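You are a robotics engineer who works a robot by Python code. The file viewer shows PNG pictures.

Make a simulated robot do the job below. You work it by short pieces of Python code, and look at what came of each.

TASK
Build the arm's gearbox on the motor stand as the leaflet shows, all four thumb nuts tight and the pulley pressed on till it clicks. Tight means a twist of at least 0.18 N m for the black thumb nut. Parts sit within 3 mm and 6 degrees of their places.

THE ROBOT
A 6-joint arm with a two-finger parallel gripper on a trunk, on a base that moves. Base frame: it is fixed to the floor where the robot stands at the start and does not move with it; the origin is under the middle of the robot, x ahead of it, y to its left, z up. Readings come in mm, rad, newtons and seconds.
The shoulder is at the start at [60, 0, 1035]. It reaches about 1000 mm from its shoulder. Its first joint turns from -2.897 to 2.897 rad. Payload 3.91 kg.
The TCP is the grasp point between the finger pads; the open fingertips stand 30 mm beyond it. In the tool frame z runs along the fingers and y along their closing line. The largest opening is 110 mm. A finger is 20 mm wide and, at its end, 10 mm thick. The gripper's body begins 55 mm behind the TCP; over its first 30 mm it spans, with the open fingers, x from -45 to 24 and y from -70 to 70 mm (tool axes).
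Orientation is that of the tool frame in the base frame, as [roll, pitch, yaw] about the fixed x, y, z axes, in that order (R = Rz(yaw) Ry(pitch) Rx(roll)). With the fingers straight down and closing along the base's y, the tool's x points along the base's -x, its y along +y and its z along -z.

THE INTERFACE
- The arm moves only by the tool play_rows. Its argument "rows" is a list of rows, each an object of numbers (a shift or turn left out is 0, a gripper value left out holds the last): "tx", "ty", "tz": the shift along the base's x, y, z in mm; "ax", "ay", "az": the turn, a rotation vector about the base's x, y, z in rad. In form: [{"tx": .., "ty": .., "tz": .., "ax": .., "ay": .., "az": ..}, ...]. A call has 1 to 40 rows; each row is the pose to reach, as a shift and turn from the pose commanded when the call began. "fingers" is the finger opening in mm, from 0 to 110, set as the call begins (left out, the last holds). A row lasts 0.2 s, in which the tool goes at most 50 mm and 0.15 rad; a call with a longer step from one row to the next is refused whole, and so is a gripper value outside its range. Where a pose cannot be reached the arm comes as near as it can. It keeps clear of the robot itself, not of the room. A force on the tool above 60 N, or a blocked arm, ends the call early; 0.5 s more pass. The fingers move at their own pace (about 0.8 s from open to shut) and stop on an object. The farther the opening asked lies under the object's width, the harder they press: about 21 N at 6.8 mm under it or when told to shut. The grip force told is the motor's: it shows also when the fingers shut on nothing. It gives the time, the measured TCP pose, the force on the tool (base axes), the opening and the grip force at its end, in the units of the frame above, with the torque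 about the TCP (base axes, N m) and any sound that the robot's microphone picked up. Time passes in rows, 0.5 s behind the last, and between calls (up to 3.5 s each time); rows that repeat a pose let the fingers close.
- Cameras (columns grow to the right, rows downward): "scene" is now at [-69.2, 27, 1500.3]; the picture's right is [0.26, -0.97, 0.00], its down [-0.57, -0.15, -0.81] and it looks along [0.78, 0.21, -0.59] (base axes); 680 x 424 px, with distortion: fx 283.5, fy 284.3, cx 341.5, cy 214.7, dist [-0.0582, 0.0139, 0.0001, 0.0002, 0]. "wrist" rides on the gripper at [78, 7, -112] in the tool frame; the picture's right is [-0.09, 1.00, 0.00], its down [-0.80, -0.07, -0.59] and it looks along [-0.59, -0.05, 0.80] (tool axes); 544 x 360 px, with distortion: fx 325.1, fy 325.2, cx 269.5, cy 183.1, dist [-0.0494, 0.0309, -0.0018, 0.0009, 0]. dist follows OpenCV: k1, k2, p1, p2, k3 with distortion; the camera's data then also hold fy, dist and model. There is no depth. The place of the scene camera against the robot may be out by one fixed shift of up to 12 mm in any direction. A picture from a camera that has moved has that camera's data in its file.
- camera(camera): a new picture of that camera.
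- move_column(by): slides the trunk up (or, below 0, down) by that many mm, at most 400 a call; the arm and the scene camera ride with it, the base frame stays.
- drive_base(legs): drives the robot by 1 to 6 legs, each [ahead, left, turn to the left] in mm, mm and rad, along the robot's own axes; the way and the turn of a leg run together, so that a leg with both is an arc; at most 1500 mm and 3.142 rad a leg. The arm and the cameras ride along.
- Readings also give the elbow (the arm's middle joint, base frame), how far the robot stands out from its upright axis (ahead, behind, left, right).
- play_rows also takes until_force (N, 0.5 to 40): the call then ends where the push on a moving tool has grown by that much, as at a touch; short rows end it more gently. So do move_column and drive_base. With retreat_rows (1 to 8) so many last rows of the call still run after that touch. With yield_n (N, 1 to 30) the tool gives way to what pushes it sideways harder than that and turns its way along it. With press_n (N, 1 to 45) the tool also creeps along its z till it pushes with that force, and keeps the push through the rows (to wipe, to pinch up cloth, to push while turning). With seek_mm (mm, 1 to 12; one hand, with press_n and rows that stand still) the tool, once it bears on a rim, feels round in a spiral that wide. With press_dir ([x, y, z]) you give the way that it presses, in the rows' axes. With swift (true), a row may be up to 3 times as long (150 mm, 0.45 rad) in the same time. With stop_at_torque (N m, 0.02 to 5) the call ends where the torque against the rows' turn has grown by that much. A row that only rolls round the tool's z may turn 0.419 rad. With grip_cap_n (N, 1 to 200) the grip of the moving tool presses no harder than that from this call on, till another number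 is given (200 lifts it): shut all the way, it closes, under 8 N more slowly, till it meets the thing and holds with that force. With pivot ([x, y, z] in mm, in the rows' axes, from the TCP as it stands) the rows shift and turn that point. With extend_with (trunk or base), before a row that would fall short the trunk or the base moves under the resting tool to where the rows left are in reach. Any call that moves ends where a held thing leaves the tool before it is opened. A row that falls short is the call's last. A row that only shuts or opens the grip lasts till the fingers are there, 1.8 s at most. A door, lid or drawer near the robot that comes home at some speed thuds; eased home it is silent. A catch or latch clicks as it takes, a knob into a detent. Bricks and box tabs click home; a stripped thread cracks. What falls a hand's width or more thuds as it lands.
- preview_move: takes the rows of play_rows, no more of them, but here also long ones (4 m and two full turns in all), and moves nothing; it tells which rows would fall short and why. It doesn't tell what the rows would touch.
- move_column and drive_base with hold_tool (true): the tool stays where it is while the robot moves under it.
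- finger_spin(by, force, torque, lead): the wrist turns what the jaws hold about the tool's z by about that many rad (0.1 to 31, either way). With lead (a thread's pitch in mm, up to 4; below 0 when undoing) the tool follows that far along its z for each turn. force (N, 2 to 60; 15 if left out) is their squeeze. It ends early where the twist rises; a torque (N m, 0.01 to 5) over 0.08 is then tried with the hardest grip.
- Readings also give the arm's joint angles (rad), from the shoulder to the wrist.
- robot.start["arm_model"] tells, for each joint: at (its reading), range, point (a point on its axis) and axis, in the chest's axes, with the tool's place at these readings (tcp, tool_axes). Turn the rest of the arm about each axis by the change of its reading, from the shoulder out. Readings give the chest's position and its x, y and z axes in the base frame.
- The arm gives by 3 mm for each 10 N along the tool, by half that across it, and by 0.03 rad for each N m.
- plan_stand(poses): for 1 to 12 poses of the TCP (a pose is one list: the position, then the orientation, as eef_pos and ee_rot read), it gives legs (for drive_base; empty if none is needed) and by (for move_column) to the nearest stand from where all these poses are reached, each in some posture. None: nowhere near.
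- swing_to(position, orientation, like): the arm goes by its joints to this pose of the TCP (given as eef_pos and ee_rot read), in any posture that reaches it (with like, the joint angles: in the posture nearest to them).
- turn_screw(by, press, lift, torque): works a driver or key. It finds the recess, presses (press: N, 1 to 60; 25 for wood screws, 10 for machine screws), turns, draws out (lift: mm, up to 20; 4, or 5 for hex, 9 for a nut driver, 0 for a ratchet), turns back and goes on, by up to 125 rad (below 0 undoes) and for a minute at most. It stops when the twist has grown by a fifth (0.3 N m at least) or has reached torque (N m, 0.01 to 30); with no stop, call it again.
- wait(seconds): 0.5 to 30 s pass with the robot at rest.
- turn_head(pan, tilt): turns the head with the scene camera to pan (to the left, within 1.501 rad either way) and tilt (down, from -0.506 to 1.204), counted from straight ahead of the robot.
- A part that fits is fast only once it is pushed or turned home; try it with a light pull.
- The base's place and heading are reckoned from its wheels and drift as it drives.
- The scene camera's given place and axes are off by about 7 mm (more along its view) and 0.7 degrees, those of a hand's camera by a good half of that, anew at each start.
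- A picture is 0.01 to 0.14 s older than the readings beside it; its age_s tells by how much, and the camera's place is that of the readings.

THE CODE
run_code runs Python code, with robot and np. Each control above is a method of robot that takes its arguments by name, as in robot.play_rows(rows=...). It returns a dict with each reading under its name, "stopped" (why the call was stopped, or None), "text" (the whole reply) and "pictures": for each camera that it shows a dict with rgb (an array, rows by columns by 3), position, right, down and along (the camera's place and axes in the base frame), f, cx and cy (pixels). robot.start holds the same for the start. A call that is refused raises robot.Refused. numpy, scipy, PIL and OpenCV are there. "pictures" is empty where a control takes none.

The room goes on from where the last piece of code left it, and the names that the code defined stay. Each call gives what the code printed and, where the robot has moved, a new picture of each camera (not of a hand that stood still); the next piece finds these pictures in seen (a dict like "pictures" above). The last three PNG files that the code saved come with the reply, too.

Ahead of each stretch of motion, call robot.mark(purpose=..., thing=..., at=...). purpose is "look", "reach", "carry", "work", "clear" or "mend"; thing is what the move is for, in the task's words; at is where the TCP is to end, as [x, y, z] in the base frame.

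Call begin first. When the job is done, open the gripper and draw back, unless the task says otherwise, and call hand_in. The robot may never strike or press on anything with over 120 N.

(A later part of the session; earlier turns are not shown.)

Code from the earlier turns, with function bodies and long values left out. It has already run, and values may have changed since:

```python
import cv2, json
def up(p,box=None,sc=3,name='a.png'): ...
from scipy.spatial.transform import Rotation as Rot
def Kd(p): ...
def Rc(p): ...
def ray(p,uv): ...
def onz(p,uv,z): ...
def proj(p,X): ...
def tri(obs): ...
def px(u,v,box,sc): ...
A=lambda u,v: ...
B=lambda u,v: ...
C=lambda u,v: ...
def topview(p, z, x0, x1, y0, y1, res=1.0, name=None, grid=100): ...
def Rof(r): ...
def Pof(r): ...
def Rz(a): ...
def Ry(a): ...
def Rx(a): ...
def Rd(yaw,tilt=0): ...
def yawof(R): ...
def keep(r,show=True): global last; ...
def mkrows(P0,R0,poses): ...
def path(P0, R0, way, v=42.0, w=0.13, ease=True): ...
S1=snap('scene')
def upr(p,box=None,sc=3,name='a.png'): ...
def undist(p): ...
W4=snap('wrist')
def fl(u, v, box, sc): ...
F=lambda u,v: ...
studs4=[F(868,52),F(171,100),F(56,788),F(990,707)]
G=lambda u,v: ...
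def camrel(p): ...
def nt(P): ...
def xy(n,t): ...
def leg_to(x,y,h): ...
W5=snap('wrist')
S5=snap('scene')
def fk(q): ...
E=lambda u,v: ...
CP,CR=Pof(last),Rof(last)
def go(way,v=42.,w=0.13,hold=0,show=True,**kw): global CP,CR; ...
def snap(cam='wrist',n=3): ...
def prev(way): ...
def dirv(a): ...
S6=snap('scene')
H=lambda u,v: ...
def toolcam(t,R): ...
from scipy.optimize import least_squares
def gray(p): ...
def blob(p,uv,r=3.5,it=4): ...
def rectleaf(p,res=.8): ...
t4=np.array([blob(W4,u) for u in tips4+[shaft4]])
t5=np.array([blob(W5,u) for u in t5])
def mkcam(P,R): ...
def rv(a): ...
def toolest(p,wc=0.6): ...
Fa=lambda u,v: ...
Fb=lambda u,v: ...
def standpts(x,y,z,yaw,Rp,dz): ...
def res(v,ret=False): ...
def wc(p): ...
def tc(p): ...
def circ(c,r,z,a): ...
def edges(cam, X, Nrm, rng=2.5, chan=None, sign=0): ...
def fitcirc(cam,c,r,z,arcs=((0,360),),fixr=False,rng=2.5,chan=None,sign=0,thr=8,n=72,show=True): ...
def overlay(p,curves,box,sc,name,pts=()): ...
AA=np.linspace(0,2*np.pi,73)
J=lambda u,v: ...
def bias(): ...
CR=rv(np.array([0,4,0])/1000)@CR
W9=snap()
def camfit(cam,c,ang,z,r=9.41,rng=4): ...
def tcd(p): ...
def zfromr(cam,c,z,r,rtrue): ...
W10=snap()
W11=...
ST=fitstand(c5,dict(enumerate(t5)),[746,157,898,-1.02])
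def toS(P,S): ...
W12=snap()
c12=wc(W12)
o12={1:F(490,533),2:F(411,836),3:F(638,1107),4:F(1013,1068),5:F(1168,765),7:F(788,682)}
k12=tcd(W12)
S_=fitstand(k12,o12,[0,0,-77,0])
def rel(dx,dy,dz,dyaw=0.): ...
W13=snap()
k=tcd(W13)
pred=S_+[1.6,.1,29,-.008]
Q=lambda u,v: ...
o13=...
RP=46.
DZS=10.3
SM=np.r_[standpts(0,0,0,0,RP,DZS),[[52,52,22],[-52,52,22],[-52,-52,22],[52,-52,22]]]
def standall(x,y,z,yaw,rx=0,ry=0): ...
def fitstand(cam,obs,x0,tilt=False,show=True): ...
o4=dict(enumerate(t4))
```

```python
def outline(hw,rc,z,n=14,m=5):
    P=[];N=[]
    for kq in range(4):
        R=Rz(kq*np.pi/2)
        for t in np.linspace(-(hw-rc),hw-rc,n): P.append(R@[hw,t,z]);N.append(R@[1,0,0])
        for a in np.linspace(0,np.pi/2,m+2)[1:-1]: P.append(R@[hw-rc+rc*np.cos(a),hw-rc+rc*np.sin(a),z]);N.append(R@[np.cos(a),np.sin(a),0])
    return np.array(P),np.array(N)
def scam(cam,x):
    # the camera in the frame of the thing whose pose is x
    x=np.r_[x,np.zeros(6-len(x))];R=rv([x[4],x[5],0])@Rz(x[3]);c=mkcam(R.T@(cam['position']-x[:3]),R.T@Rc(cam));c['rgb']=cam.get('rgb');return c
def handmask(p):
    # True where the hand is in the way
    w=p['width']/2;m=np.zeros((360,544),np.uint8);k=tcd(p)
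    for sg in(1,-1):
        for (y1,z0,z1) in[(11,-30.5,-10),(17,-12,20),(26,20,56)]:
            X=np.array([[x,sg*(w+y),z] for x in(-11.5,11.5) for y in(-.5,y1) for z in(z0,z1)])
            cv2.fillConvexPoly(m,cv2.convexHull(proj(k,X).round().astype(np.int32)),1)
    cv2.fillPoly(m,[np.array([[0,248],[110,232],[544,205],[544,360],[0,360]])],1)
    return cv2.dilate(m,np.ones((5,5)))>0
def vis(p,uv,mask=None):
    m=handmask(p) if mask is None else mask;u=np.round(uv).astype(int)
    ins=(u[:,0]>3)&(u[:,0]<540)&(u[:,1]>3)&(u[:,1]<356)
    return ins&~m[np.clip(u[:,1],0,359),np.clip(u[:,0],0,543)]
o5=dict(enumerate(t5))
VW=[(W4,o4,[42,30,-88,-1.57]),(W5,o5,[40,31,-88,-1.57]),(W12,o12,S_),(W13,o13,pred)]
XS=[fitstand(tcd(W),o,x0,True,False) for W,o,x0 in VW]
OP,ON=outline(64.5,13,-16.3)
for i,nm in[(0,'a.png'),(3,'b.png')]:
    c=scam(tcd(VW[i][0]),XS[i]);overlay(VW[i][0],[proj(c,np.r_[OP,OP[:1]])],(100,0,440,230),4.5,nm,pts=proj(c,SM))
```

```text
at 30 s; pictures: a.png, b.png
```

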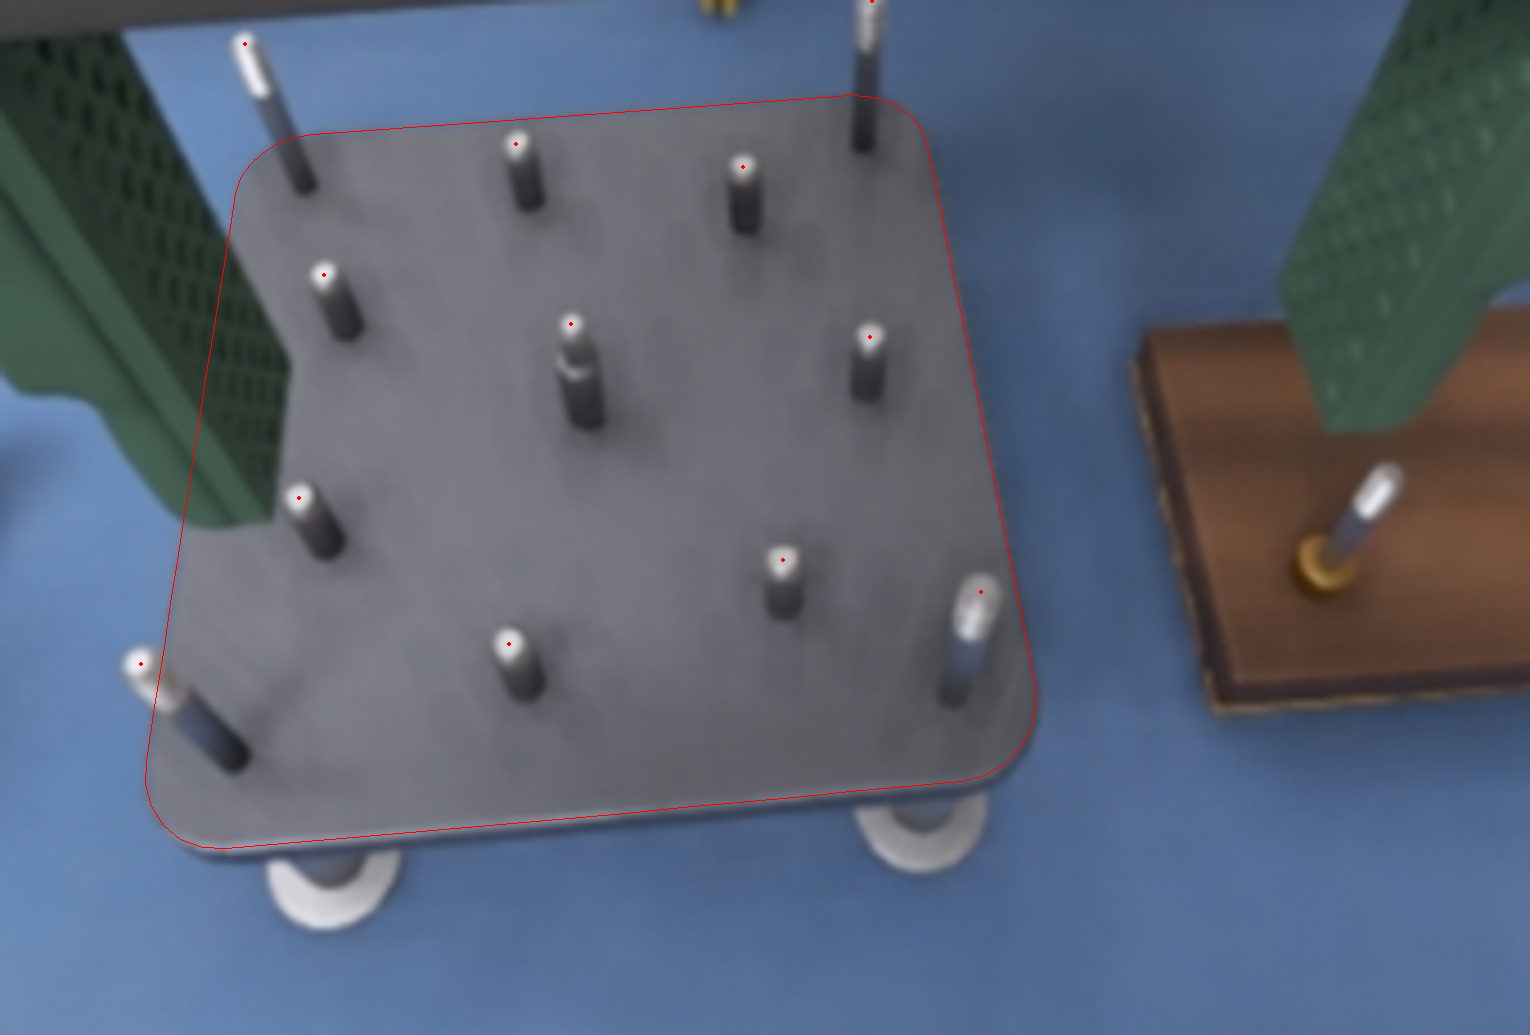

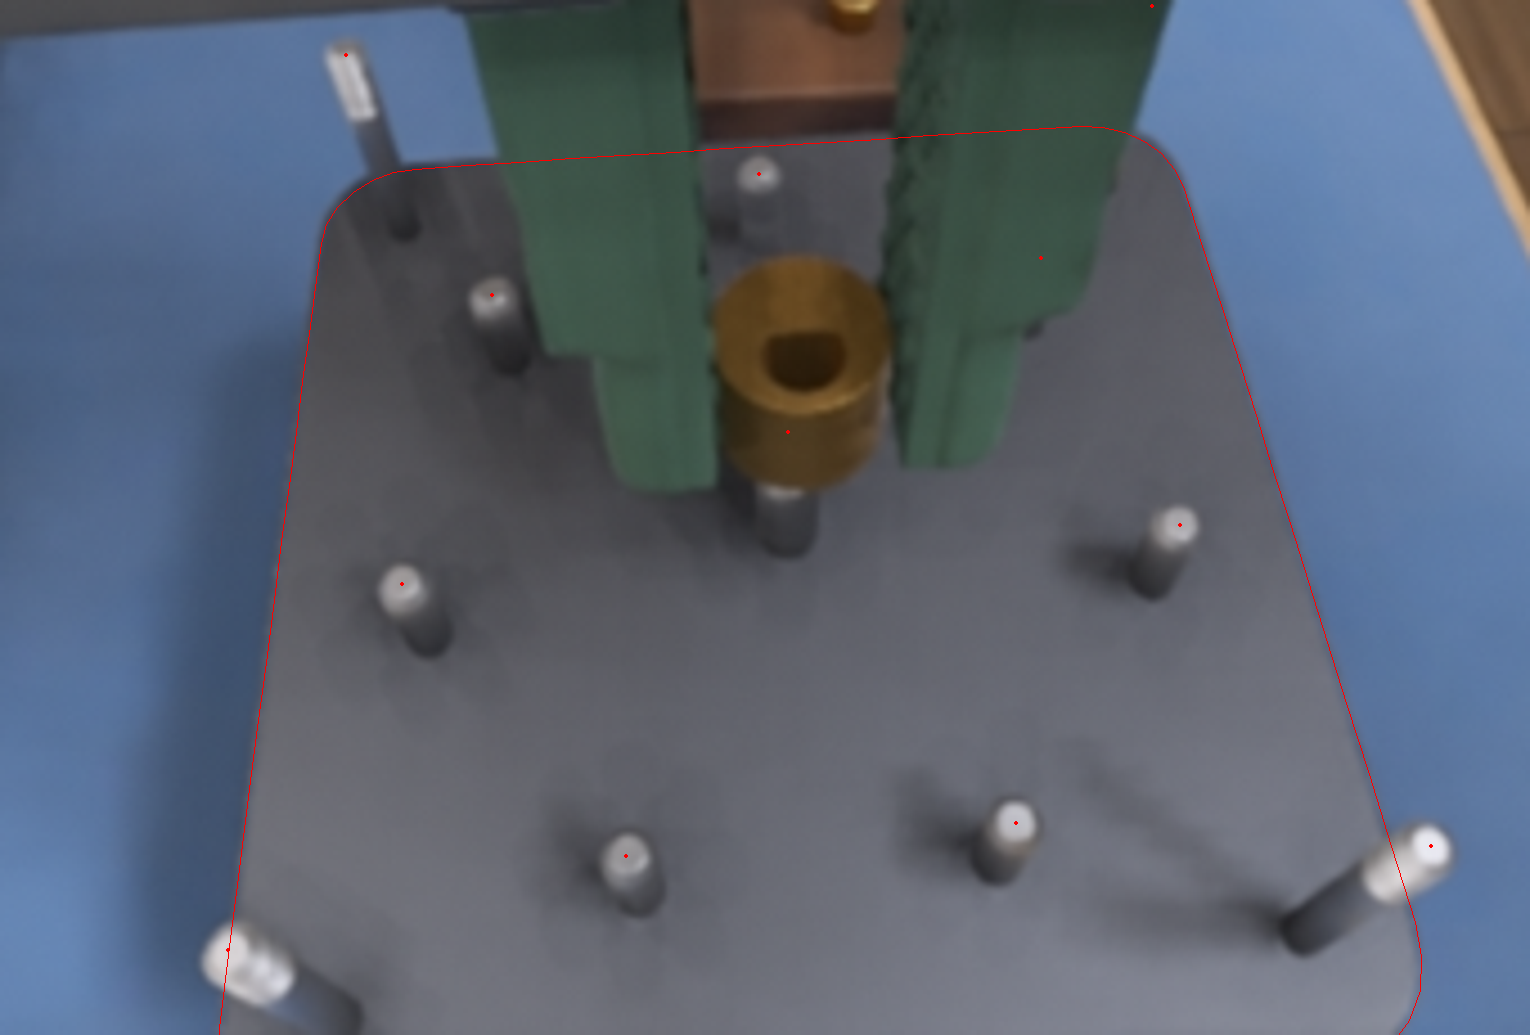

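```python
def plate_edges(W,x,hw=64.5,rc=13,z=-16.3,rng=3,mask=None,thr=10):
    c=scam(tcd(W),x);P,N=outline(hw,rc,z)
    e,n,m=edges(c,P,N,rng,chan=(-1,0,1),sign=1)
    back=((c['position']-P)*N).sum(1)<0
    uv=proj(c,P);ok=back&(m>thr*.4)&vis(W,uv,mask)
    for st in SM[8:]:
        line=proj(c,np.linspace(st,st-[0,0,38],20));ok&=np.linalg.norm(uv[:,None]-line[None],axis=2).min(1)>10
    return np.where(ok)[0],e[ok],n[ok]
ED=[plate_edges(W,x) for (W,_,_),x in zip(VW,XS)];print([len(e[0]) for e in ED])
def resj(v,ret=False):
    hw,rc,zp,a,hs,dzs=v[:6];r=[]
    M=np.r_[standpts(0,0,0,0,RP,dzs),[[a,a,hs],[-a,a,hs],[-a,-a,hs],[a,-a,hs]]];P,_=outline(hw,rc,zp)
    for i,(W,o,_) in enumerate(VW):
        c=scam(tcd(W),v[6+6*i:12+6*i]);ks=list(o)
        r.append((proj(c,M[ks])-np.array([o[q] for q in ks])).ravel()/.25)
        ix,e,n=ED[i];r.append(((proj(c,P[ix])-e)*n).sum(1)/.3)
    return r if ret else np.concatenate(r)
so=least_squares(resj,np.r_[64.5,13,-16.3,52,22,10.3,np.ravel(XS)],loss='soft_l1');vj=so.x
sd=np.sqrt(np.diag(np.linalg.inv(so.jac.T@so.jac)))
print(vj[:6],sd[:6]);print(vj[6:].reshape(-1,6)*[1,1,1,1e3,1e3,1e3]);print(sd[6:].reshape(-1,6)*[1,1,1,1e3,1e3,1e3])
print([np.round(np.sqrt(np.mean(x**2)),2) for x in resj(vj,True)])
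```

```text
[34, 35, 30, 28]
[ 65.13  13.83 -16.93  52.01  22.15  10.3 ] [0.13 0.26 0.31 0.07 0.19 0.22]
[[   41.89    29.8    -88.06 -1571.46    -5.87     3.29]
 [   37.12    31.4    -88.08 -1571.99   -11.43     0.61]
 [   -3.93    -0.01   -78.42     0.7     -4.54     9.4 ]
 [    0.02     1.38   -48.57   -11.05    -1.93    12.44]]
[[0.14 0.05 0.24 1.03 1.89 2.2 ]
 [0.14 0.06 0.24 1.26 2.26 2.54]
 [0.1  0.06 0.23 1.18 1.96 3.13]
 [0.09 0.05 0.18 0.91 1.64 2.37]]
[np.float64(0.87), np.float64(0.39), np.float64(0.54), np.float64(0.42), np.float64(1.32), np.float64(1.47), np.float64(1.33), np.float64(0.61)]
at 30 s; pictures: none, as the robot has not moved
```

```python
PL=(65.1,13.8,-16.9);SM=np.r_[standpts(0,0,0,0,46,10.3),[[52,52,22.1],[-52,52,22.1],[-52,-52,22.1],[52,-52,22.1]]]
def track(Wa,Wb,uv,pred,r=7,s=9):
    # subpixel match of the patch round uv in Wa near pred in Wb
    ga,gb=gray(Wa),gray(Wb)
    T=cv2.getRectSubPix(ga,(2*r+1,2*r+1),tuple(map(float,uv)));I=cv2.getRectSubPix(gb,(2*(r+s)+1,)*2,tuple(map(float,pred)))
    U=4;T=cv2.resize(T,None,fx=U,fy=U,interpolation=cv2.INTER_CUBIC);I=cv2.resize(I,None,fx=U,fy=U,interpolation=cv2.INTER_CUBIC)
    R=cv2.matchTemplate(I,T,cv2.TM_CCOEFF_NORMED);_,mx,_,(i,j)=cv2.minMaxLoc(R)
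    di=dj=0
    if 0<i<R.shape[1]-1 and 0<j<R.shape[0]-1:
        di=(R[j,i-1]-R[j,i+1])/(2*(R[j,i-1]-2*mx+R[j,i+1]));dj=(R[j-1,i]-R[j+1,i])/(2*(R[j-1,i]-2*mx+R[j+1,i]))
    return np.array(pred)+np.array([i+di,j+dj])/U-s,mx
def fitS(W,obs,x0,edges_=True,mask=None,tp=(-.004,.008),ts=.005,show=True):
    x=np.r_[x0,tp][:6] if len(x0)==4 else np.array(x0,float)
    ks=list(obs);U=np.array([obs[q] for q in ks]).reshape(-1,2);P,_=outline(*PL);k=tcd(W)
    def f(y,E):
        c=scam(k,y);r=[(y[4:]-tp)/ts]
        if ks: r.append((proj(c,SM[ks])-U).ravel()/.3)
        if E is not None and len(E[0]): r.append(((proj(c,P[E[0]])-E[1])*E[2]).sum(1)/.35)
        return np.concatenate(r)
    E=None
    if len(ks)>=3: x=least_squares(f,x,args=(None,),loss='soft_l1').x
    if edges_:
        for rng in((2.5,) if len(ks)>=3 else (7,2.5)):
            E=plate_edges(W,x,*PL,rng=rng,mask=mask);x=least_squares(f,x,args=(E,),loss='soft_l1').x
    r=f(x,E)
    if show: print('stand',x[:3],'mrad',np.round(x[3:]*1000,1),'pts',np.round(r[2:2+2*len(ks)]*.3,1),'edges',0 if E is None else (len(E[0]),np.round(np.median(np.abs(r[2+2*len(ks):]))*.35,2)))
    return x
def retrack(Wa,oa,xa,Wb,xb,s=8):
    ca,cb=scam(tcd(Wa),xa),scam(tcd(Wb),xb);o={}
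    for q,uv in oa.items():
        pr=proj(cb,SM[q])
        if not vis(Wb,pr[None])[0]: continue
        u,mx=track(Wa,Wb,uv,pr,6,s)
        if mx>.8:o[q]=u
    return o
X13=fitS(W13,o13,XS[3])
go([rel(1.8,1.2,-0.5)])
W14=snap();o14=retrack(W13,o13,X13,W14,X13+[-1.8,-1.2,.5,0,0,0]);X14=fitS(W14,o14,X13)
print(W14['q']-W13['q'])
```

```text
stand [  0.03   1.39 -48.53] mrad [-11.3  -2.4  12. ] pts [ 0.1  0.2 -0.2  0.7  0.1  0.4  0.1  0.   0.1 -0.4  0.1 -0.  -0.1  0.1 -0.6 -0.6  0.7 -0. ] edges (28, np.float64(0.11))
pos [752.7 160.9 944.7] yaw -1.005 z [    1.    -2. -1000.] F [-0.2, 0.6, -1.2] T [0.04, 0.03, -0.01] w 18.0 g 21.2 stop None
   > joints allow a turn about the tool's z of: [1.745, -4.189]
   meas-cmd [-0.17  4.34 -0.8 ] [-2. -1.  1.]
stand [ -1.6    0.17 -47.97] mrad [-11.1  -2.4  12. ] pts [ 0.2  0.3  0.1  0.4 -0.1  0.4 -0.  -0.2  0.5 -0.2 -0.7 -0.2  0.8 -0.1] edges (28, np.float64(0.09))
[ 0.    0.01  0.   -0.01  0.    0.   -0.  ]
at 30 s; pictures: scene, wrist
```

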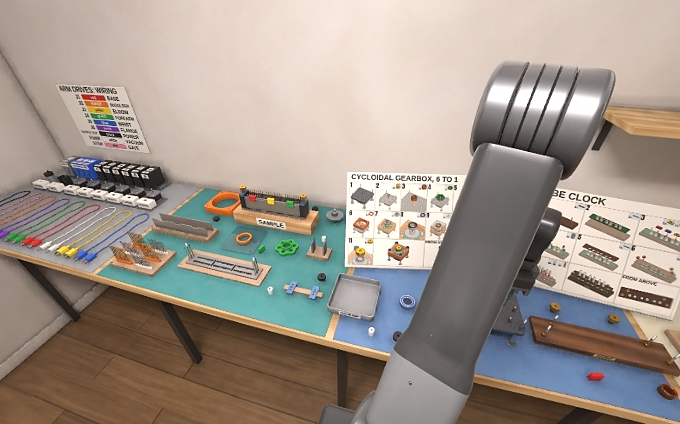

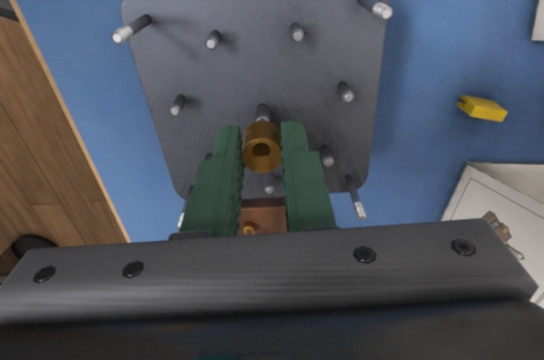

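```python
robot.mark(purpose='work',thing='eccentric cam',at=[752.7,160.9,916])
z0=CP[2]
go([rel(0,0,-30.5)],v=4,until_force=6)
W15=snap();print('down',z0-CP[2])
X15=fitS(W15,{},X14+[0,0,z0-CP[2],0,0,0])
upr(W15,(205,95,325,215),9,'a.png')
```

```text
pos [752.6 159.6 917. ] yaw -1.005 z [    3.    -3. -1000.] F [-1.3, -0.5, 5.4] T [-0.01, -0.02, -0.01] w 18.0 g 21.0 stop None
   > joints allow a turn about the tool's z of: [1.745, -4.189]
   meas-cmd [-0.27  3.04  2.  ] [-3. -3.  1.]
down 30.5
stand [ -2.16   0.1  -19.5 ] mrad [-10.1  -2.8   6.3] pts [] edges (28, np.float64(0.04))
at 32 s; pictures: scene, wrist, a.png
```

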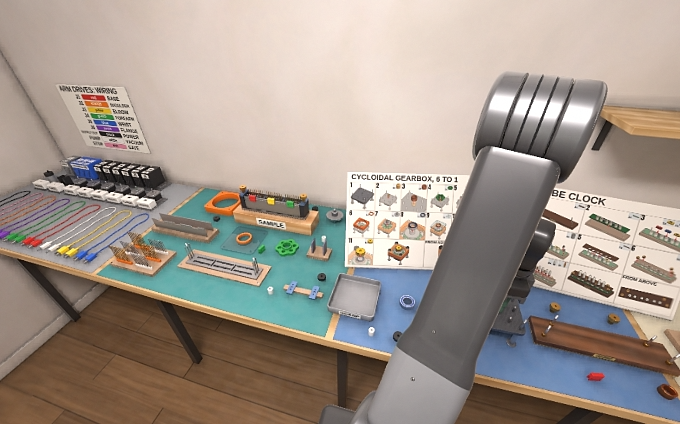

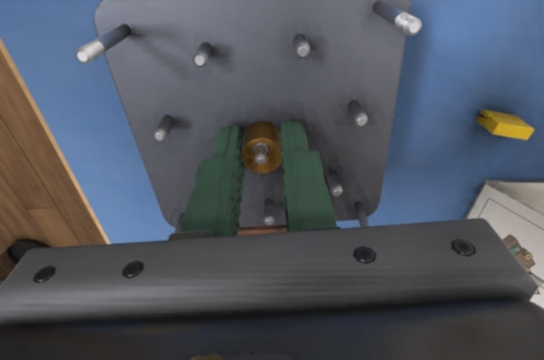

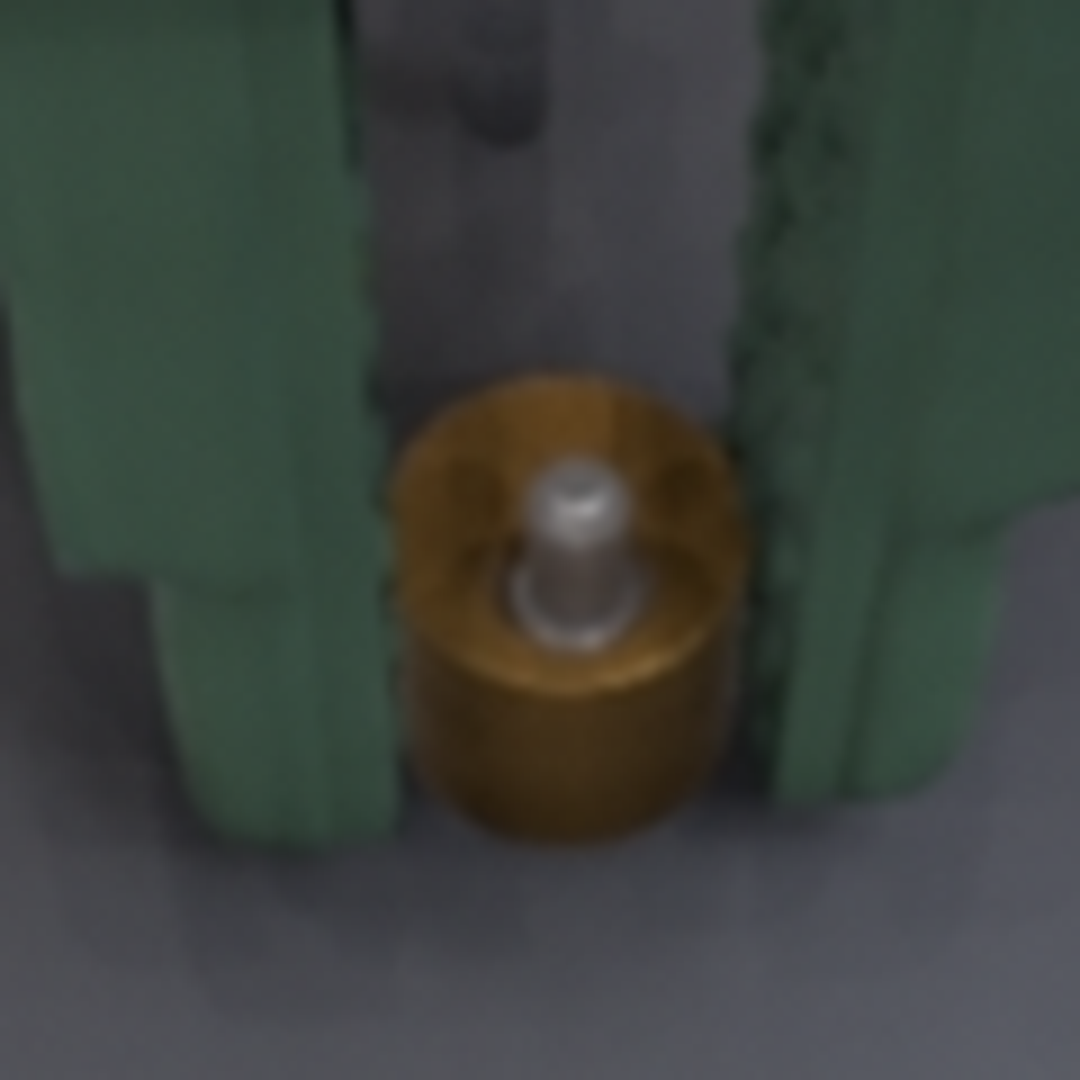

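```python
up(S6,(455,275,545,350),14,'a.png')
STW=np.array([750.8,161.0,897.3,-1.013])
print(proj(S6,standall(*STW)))
c10=wc(W10);c9=wc(W9)
r2a,_,_=fitcirc(c9,onz(c9,(115.5,172),841),7,841,rng=3);r2b,_,_=fitcirc(c10,onz(c10,(96,203),841),7,841,rng=3)
upr(W10,(65,160,135,230),14,'b.png')
```

```text
[[510.2  301.35]
 [500.78 289.35]
 [485.32 284.14]
 [474.47 288.97]
 [476.08 300.9 ]
 [490.09 311.36]
 [505.79 311.55]
 [492.97 295.38]
 [511.61 281.01]
 [471.52 273.91]
 [475.62 304.9 ]
 [520.44 313.49]]
circ c [376.34 643.78] r 7.41 z 841.0 n 72/72 rms 0.16
circ c [376.36 643.05] r 7.44 z 841.0 n 72/72 rms 0.17
at 32 s; pictures: a.png, b.png
```

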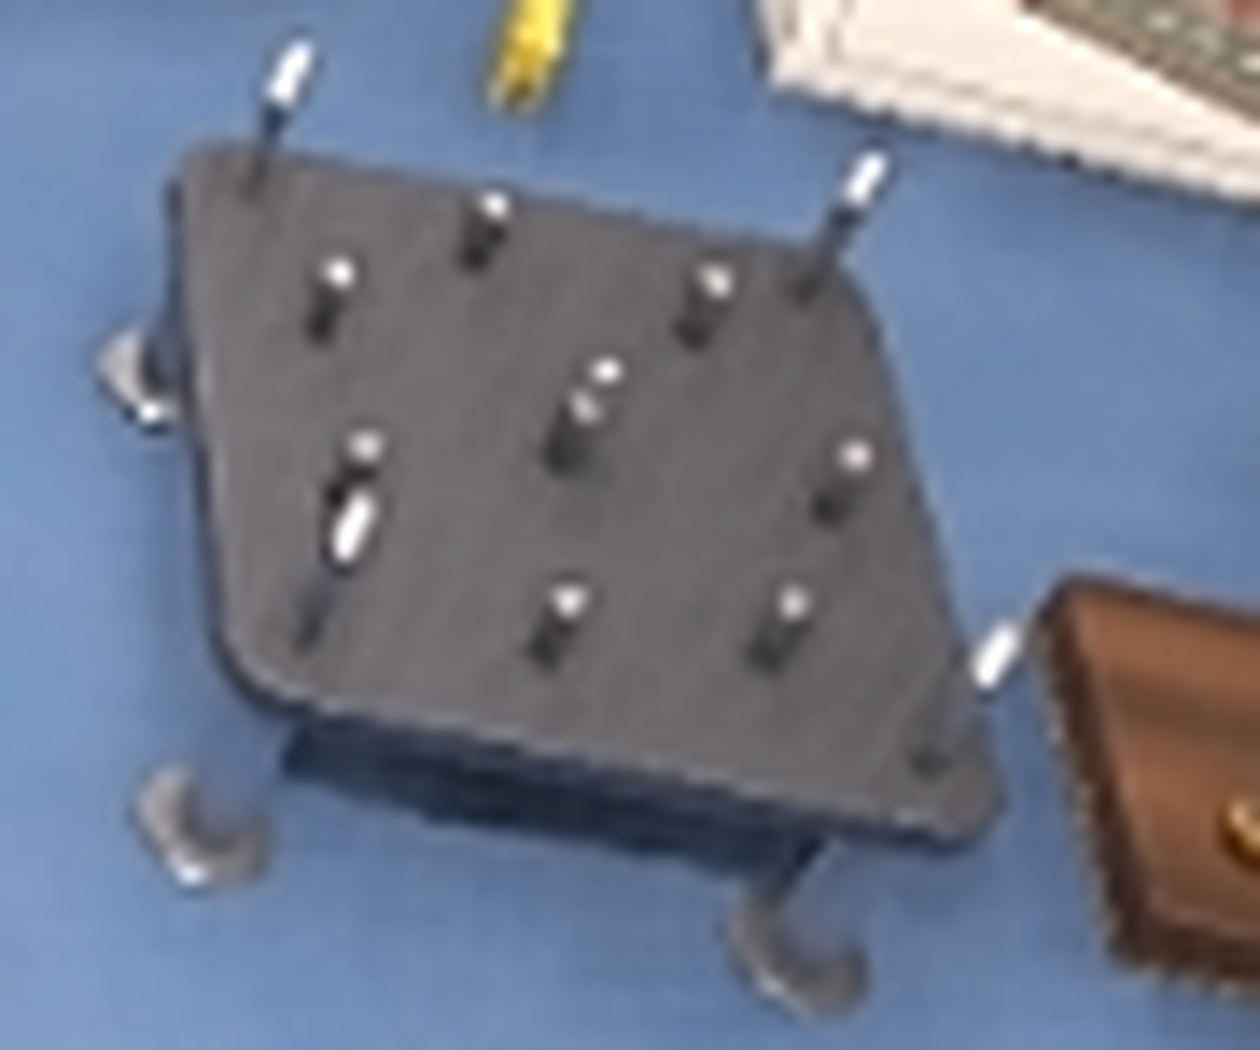

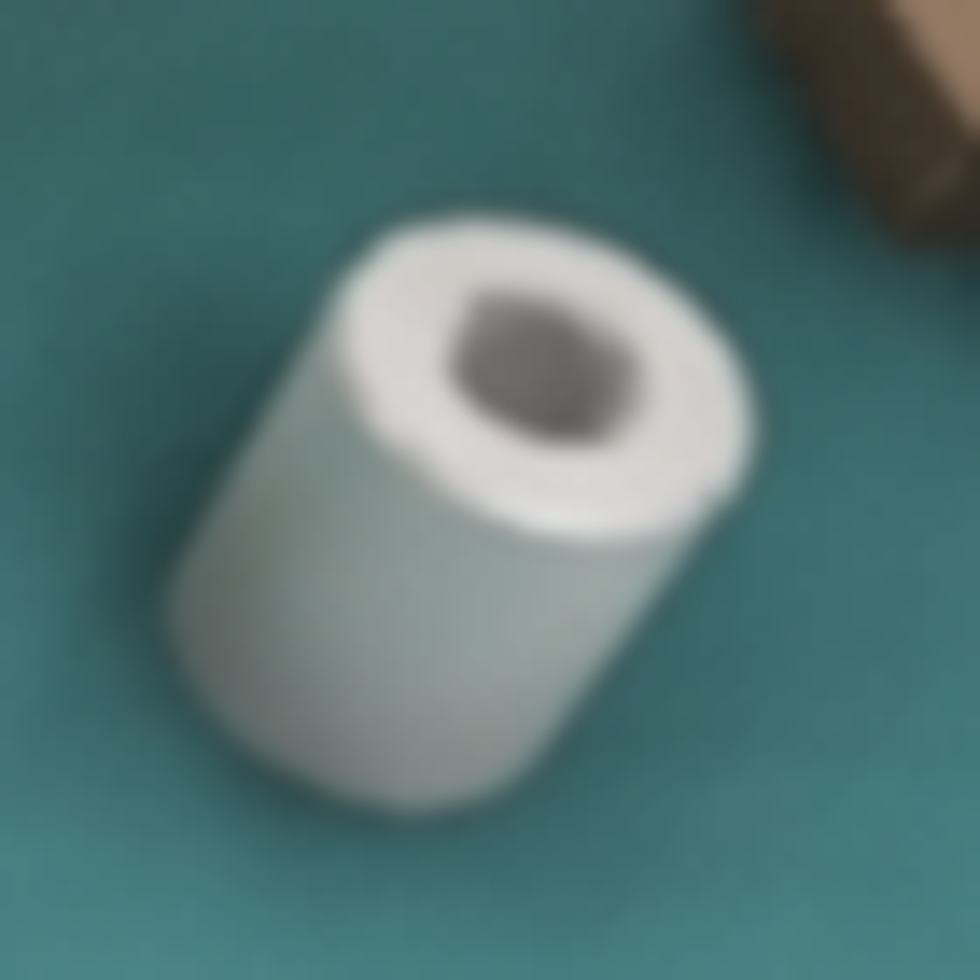

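```python
U_=lambda u,v:px(u,v,(455,275),14)
sp=[U_(855,454),U_(715,280),U_(494,204),U_(339,272),U_(365,445),U_(569,599),U_(793,603),U_(606,371)]
SO=[(S6,X,uv) for X,uv in zip(standall(*STW)[:8],sp)]
SO+=[(S5,[250.1,767.5,841],E(530,878)),(S5,[376.35,643.4,841],E(974,888)),(S5,[364.6,698.3,830.1],E(880,851))]*2
def scorr(p,x):
    R=Rc(p);c=dict(p);R2=R@rv(x[3:]/1000);h=p['base'][2] if 'base' in p else 0
    c.update(position=p['position']+Rz(h)@x[:3],right=R2[:,0],down=R2[:,1],along=R2[:,2]);return c
so=least_squares(lambda x:np.r_[np.concatenate([(proj(scorr(p,x),X)-uv)/.4 for p,X,uv in SO]),x[:3]/8,x[3:]/8],np.zeros(6));XSC=so.x;print(XSC,so.fun*.4)
sc=lambda p:scorr(p,XSC)
ZT=823
for n,p,uv,z in [('bush',S5,(669.2,390.3),836),('disc',S5,E(1098,563),836),('r3',S5,E(1378,503),841),('hub',S5,E(1459,297),868),('nut2',S5,E(1361,794),835),('nut3',S5,E(574,360),835),('nut4',S5,E(1314,283),835),('cover',S5,E(782,508),832),('housing',S5,E(650,235),848),('r1',S6,(371.5,329.3),841),('nut1',S6,(398.5,335),835),('pulley',S6,(436,338),840),('bearing',S6,(408,299.5),833)]:
    P=onz(sc(p),uv,z);print(n,P,nt(P))
P=onz(sc(S1),(482,229.5),841);print('r4',P,nt(P));P=onz(sc(S1),(466,230.5),836);print('bush',P,nt(P))
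```

```text
[13.01  5.57 -7.93  8.21 -1.94 -2.51] [-0.07  0.    0.08  0.   -0.03  0.01  0.    0.13 -0.05  0.12 -0.1  -0.01  0.01 -0.07  0.04 -0.24  0.03  0.09 -0.04  0.55  0.08 -0.64  0.03  0.09 -0.04  0.55
  0.08 -0.64  0.65  0.28 -0.4   0.41 -0.1  -0.13]
bush [ 860.76 -203.96  836.  ] [ 628.46 -622.53]
disc [523.21 775.49 836.  ] [850.61 389.35]
r3 [642.2  715.22 841.  ] [920.78 275.91]
hub [759.29 787.6  868.  ] [1058.43  276.7 ]
nut2 [522.49 584.39 835.  ] [750.44 226.61]
nut3 [ 409.81 1100.49  835.  ] [923.13 725.84]
nut4 [741.66 888.39 835.  ] [1095.89  371.91]
cover [435.34 917.13 832.  ] [849.4  556.03]
housing [ 486.44 1167.38  848.  ] [1023.4   743.02]
r1 [494.67 354.53 841.  ] [606.94  44.9 ]
nut1 [535.45 299.16 835.  ] [612.9 -23.6]
pulley [593.76 227.86 840.  ] [ 625.53 -114.84]
bearing [643.78 349.34 833.  ] [731.51 -37.21]
r4 [ 866.74 -262.7   841.  ] [ 602.96 -675.78]
bush [ 851.8  -205.14  836.  ] [ 620.19 -618.88]
at 32 s; pictures: none, as the robot has not moved
```

```python
for n,uv,z in [('clock front',(668,374),823),('rod base',(669,361),845),('rod top',(678,355.5),880)]:
    P=onz(sc(S5),uv,z);print(n,P,nt(P))
robot.mark(purpose='clear',thing='eccentric cam',at=[752.7,160.9,975])
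go([rel(0,0,1.5)],fingers=46)
robot.mark(purpose='reach',thing='bush',at=[861,-204,857])
go([(CP+[0,0,55],CR),([790,20,985],Rd(-0.9)),([857,-200,950],Rd(-0.7)),([860,-206,905],Rd(-0.7))])
W16=snap();S16=snap('scene')
upr(W16,(150,30,390,230),6,'a.png')
```

```text
clock front [ 920.95 -206.24  823.  ] [ 678.64 -655.84]
rod base [ 938.13 -195.97  845.  ] [ 698.66 -656.03]
rod top [ 928.2  -193.32  880.  ] [ 691.56 -648.58]
pos [752.1 159.6 916. ] yaw -1.005 z [    3.    -3. -1000.] F [0.6, -0.4, -0.4] T [0.0, 0.0, 0.04] w 46.1 g 0.1 stop None
   > joints allow a turn about the tool's z of: [1.745, -4.189]
   meas-cmd [-0.77  3.04 -0.5 ] [-3. -3.  1.]
pos [ 860.1 -202.1  905.4] yaw -0.699 z [   -4.    -4. -1000.] F [-0.3, -0.2, 0.2] T [-0.01, -0.01, 0.03] w 46.1 g 0.1 stop None
   > joints allow a turn about the tool's z of: [2.618, -3.142]
   meas-cmd [0.1 3.9 0.4] [-4.  4.  1.]
at 36 s; pictures: scene, wrist, a.png
```

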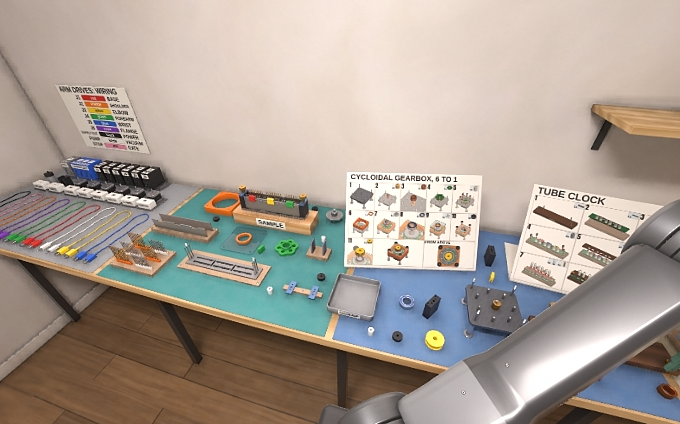

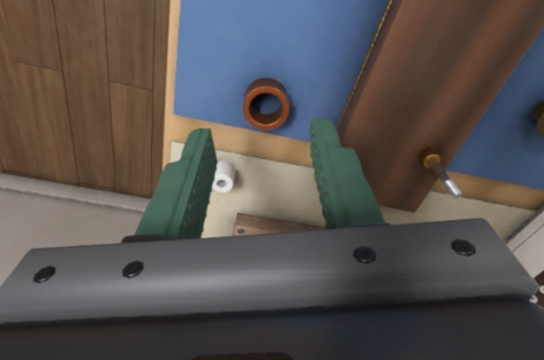

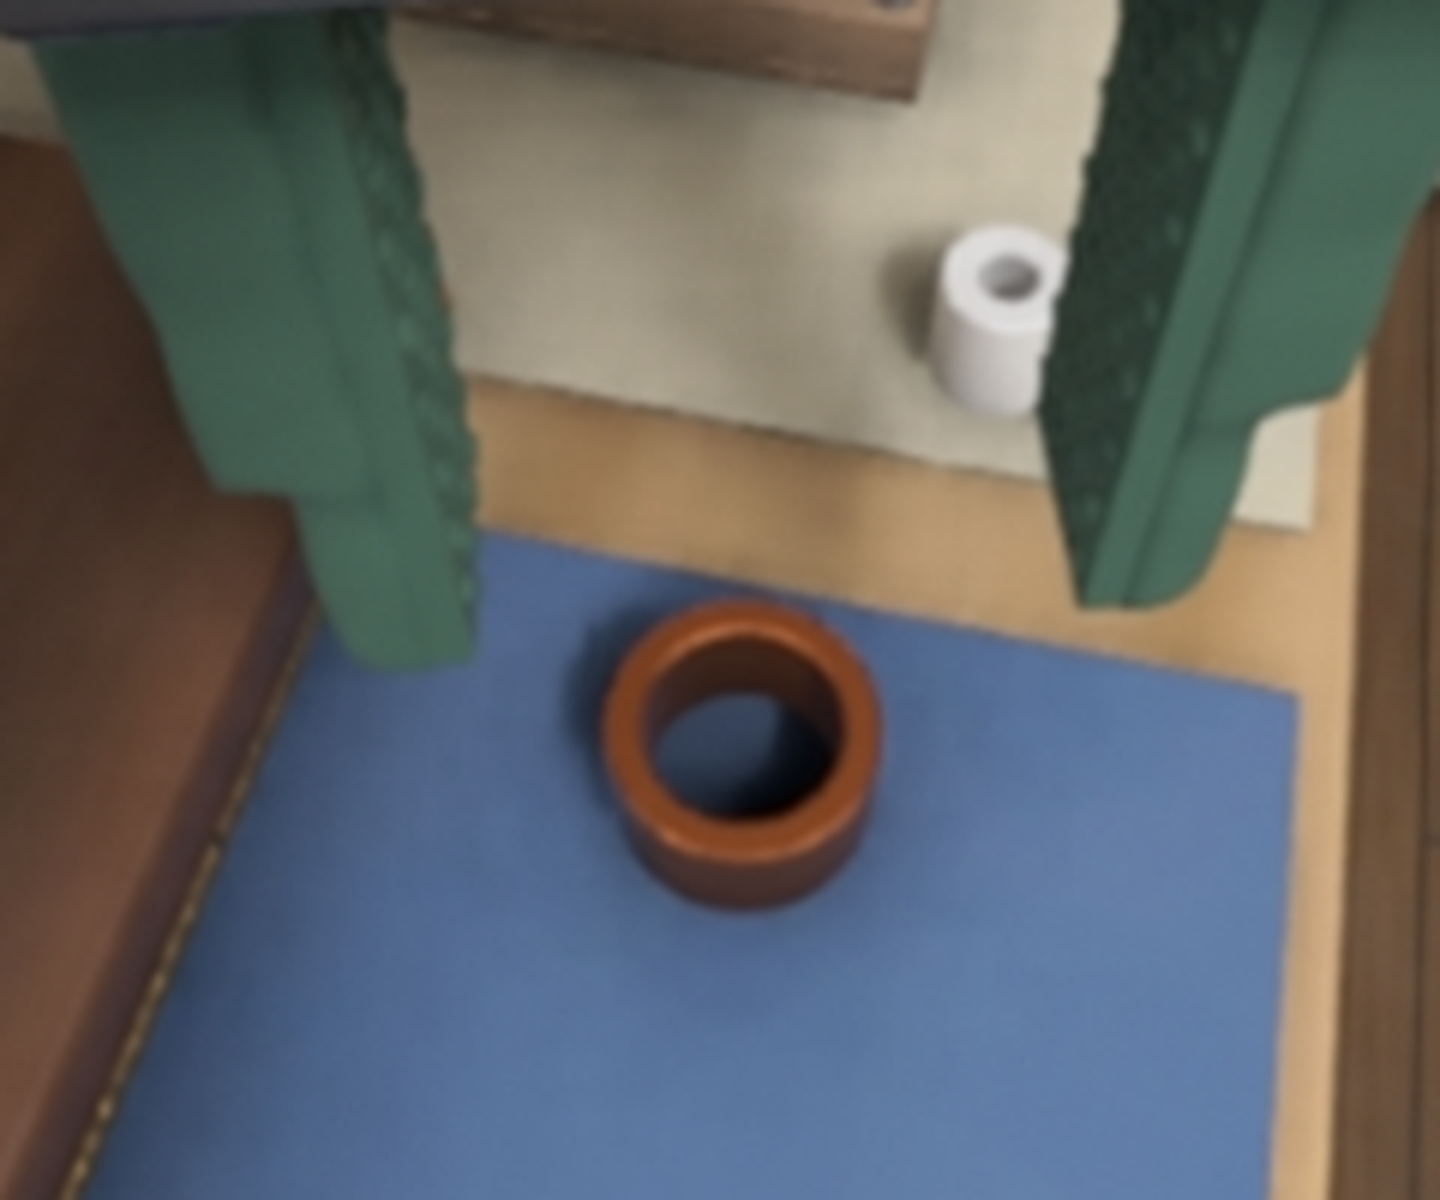

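```python
CP=CP+[0,3,0]
c16=wc(W16);Hh=lambda u,v:fl(u,v,(150,30,390,230),6)
zt=837
c,r,e=fitcirc(c16,onz(c16,Hh(743,730),zt),13.3,zt,arcs=((-150,70),),chan=(1,0,-1))
h,rh,e=fitcirc(c16,c,9.6,zt,chan=(1,0,0),sign=1)
for zb in (822,824): 
    cb,rb,e3=fitcirc(c16,c,r,zb,arcs=((90,190),),fixr=True,rng=3);fitcirc(c16,h,rh,zb,arcs=((-80,0),),fixr=True,rng=3)
r4,_,_=fitcirc(c16,onz(c16,Hh(1008,277),841),3.2,841,chan=(1,1,1),sign=1)
print(toolest(W16)[0]);print(onz(c16,np.array([Hh(320,610),Hh(80,1190)]),823))
overlay(W16,[proj(c16,circ(c,r,zt,AA)),proj(c16,circ(h,rh,zt,AA)),proj(c16,circ(c,r,823,AA))],(230,65,305,140),14,'a.png')
```

```text
circ c [ 861.04 -202.22] r 13.49 z 837.0 n 44/44 rms 0.09
circ c [ 860.95 -202.2 ] r 9.80 z 837.0 n 72/72 rms 0.11
circ c [ 860.98 -202.46] r 13.49 z 822.0 n 20/20 rms 0.03
circ c [ 861.15 -202.53] r 9.80 z 822.0 n 16/16 rms 0.27
circ c [ 860.55 -201.98] r 13.49 z 824.0 n 20/20 rms 0.04
circ c [ 860.52 -201.88] r 9.80 z 824.0 n 16/16 rms 0.27
circ c [ 875.95 -259.72] r 3.22 z 841.0 n 72/72 rms 0.12
[ 860.07 -203.56  905.61]
[[ 907.21 -183.64  823.  ]
 [ 876.22 -131.15  823.  ]]
at 36 s; pictures: a.png
```

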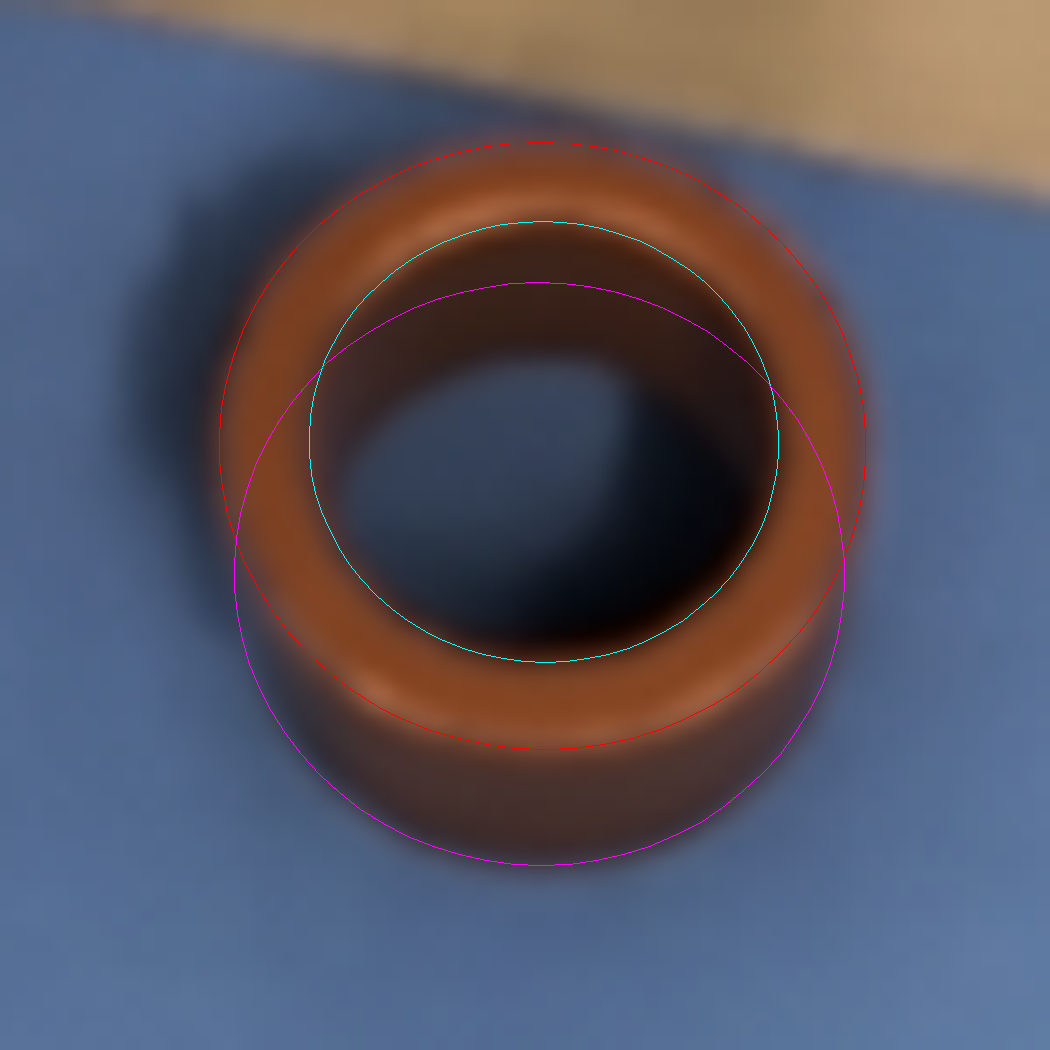

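```python
Pn=toolest(W16)[0]
go([(CP+np.r_[c-Pn[:2],856.3-Pn[2]],CR)],v=20)
W17=snap();k=tcd(W17)
c,r,e=fitcirc(k,[0,0],9.8,-19.3,chan=(1,0,0),sign=1,rng=4)
if np.linalg.norm(c)<3 and abs(r-9.8)<.5:
    go([(CP,CR)],fingers=0)
    W18=snap();k=tcd(W18);cB,rB,e=fitcirc(k,[0,0],9.8,-19.3,chan=(1,0,0),sign=1,rng=3)
    overlay(W18,[proj(k,circ(cB,rB,-19.3,AA)),proj(k,circ(cB,13.5,-19.3,AA)),proj(k,circ(cB,13.5,-34.3,AA))],(205,95,325,215),9,'a.png')
```

```text
pos [ 861.8 -201.6  855.6] yaw -0.701 z [   -3.    -2. -1000.] F [-0.1, 0.3, -0.8] T [-0.01, 0.01, 0.0] w 46.1 g 0.0 stop None
   > joints allow a turn about the tool's z of: [2.618, -3.142]
   meas-cmd [ 0.84  0.06 -0.09] [-2.  3. -1.]
circ c [-0.1  0.5] r 9.83 z -19.3 n 72/72 rms 0.14
pos [ 861.6 -201.9  855.4] yaw -0.700 z [   -1.    -3. -1000.] F [0.2, 0.2, -0.4] T [0.0, -0.01, 0.04] w 25.6 g 21.4 stop None
   > mean force: [-0.09, 0.25, 0.0]
   > joints allow a turn about the tool's z of: [2.618, -3.142]
   meas-cmd [ 0.64 -0.24 -0.29] [-3.  1.  0.]
circ c [-0.04  0.18] r 9.80 z -19.3 n 72/72 rms 0.16
at 39 s; pictures: scene, wrist, a.png
```

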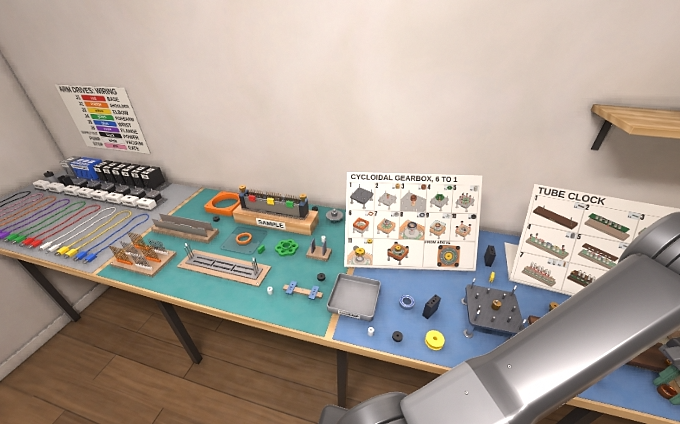

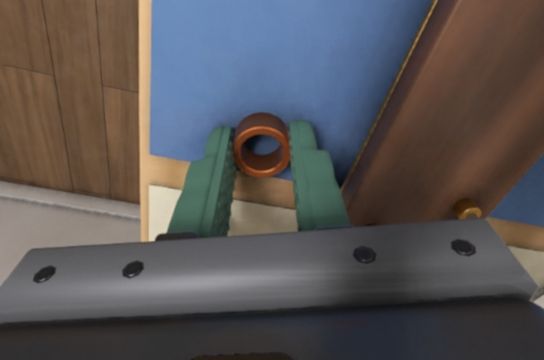

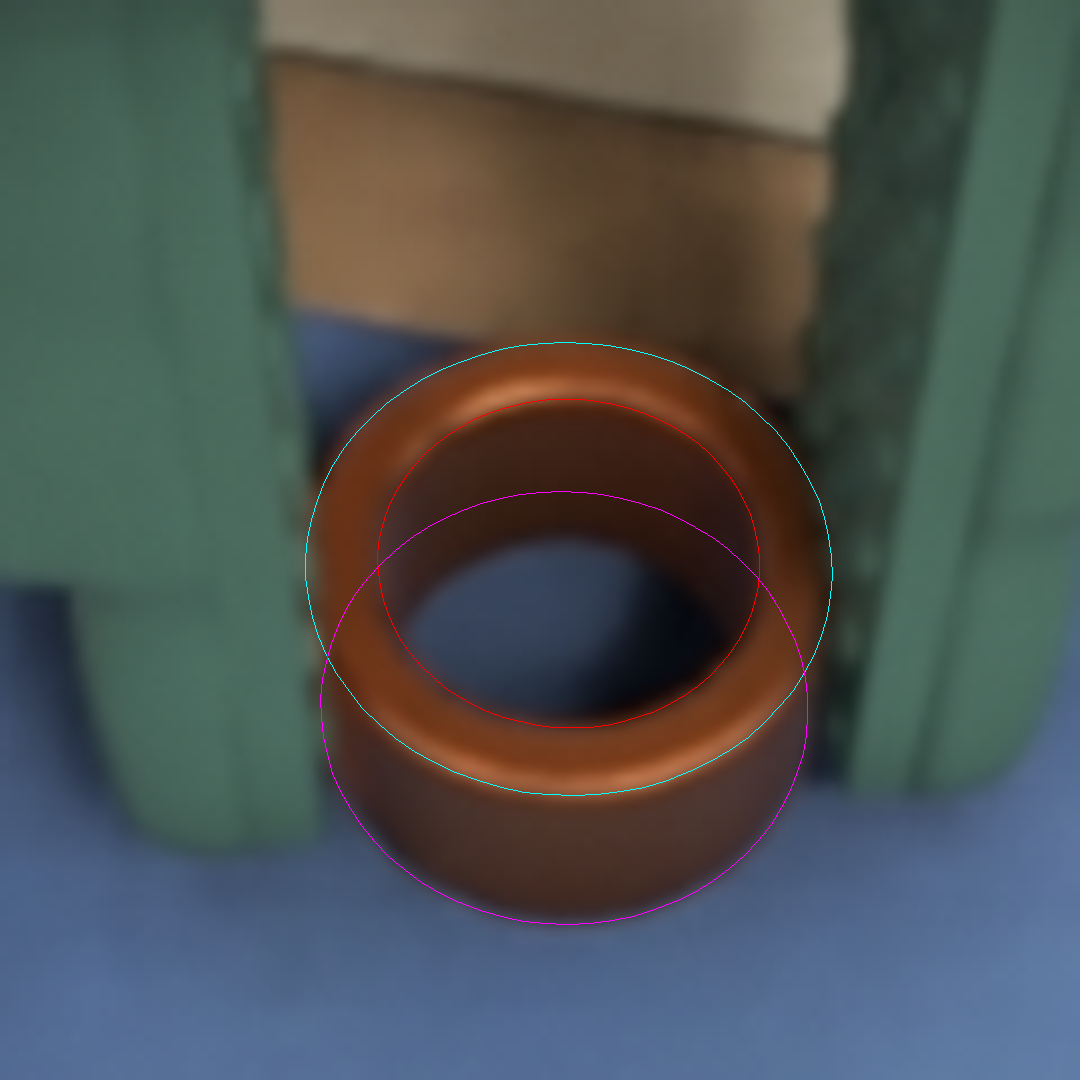

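```python
STW=np.array([751.9,161.4,897.3,-1.014])   # stand in the commanded frame
def spred():
    y=yawof(CR);return np.r_[Rz(-y)@(STW[:3]-CP),STW[3]-y]
def sxy(x,y): return (STW[:3]+Rz(STW[3])@[x,y,0])[:2]
T=sxy(3,0)
robot.mark(purpose='carry',thing='bush',at=[T[0],T[1],915])
go([(CP+[0,0,50],CR),([850,-170,960],Rd(-0.72)),([790,60,985],Rd(-0.9)),([T[0],T[1]-3,972],Rd(-1.014)),([T[0],T[1],939],Rd(-1.014))])
W19=snap();print(spred());X19=fitS(W19,{},spred())
def showS(W,x,name='a.png',extra=(),box=(90,0,450,230),scl=4.2):
    c=scam(tcd(W),x);P,_=outline(*PL);overlay(W,[proj(c,np.r_[P,P[:1]])]+[proj(c,e) for e in extra],box,scl,name,pts=proj(c,SM))
showS(W19,X19,extra=[circ([3,0],9.45,1.4,AA),circ([3,0],9.45,-16.6,AA)])
```

```text
pos [752.4 159.  938.9] yaw -1.015 z [   -1.    -4. -1000.] F [0.5, 0.0, -0.2] T [0.02, -0.02, -0.01] w 25.7 g 20.7 stop None
   > joints allow a turn about the tool's z of: [1.745, -4.189]
   meas-cmd [-1.09  0.15 -0.1 ] [-4.  1. -1.]
[ -3.   -0.  -41.7   0. ]
stand [ -2.95   0.44 -41.43] mrad [-0.8 -4.   8.6] pts [] edges (25, np.float64(0.08))
at 42 s; pictures: scene, wrist, a.png
```

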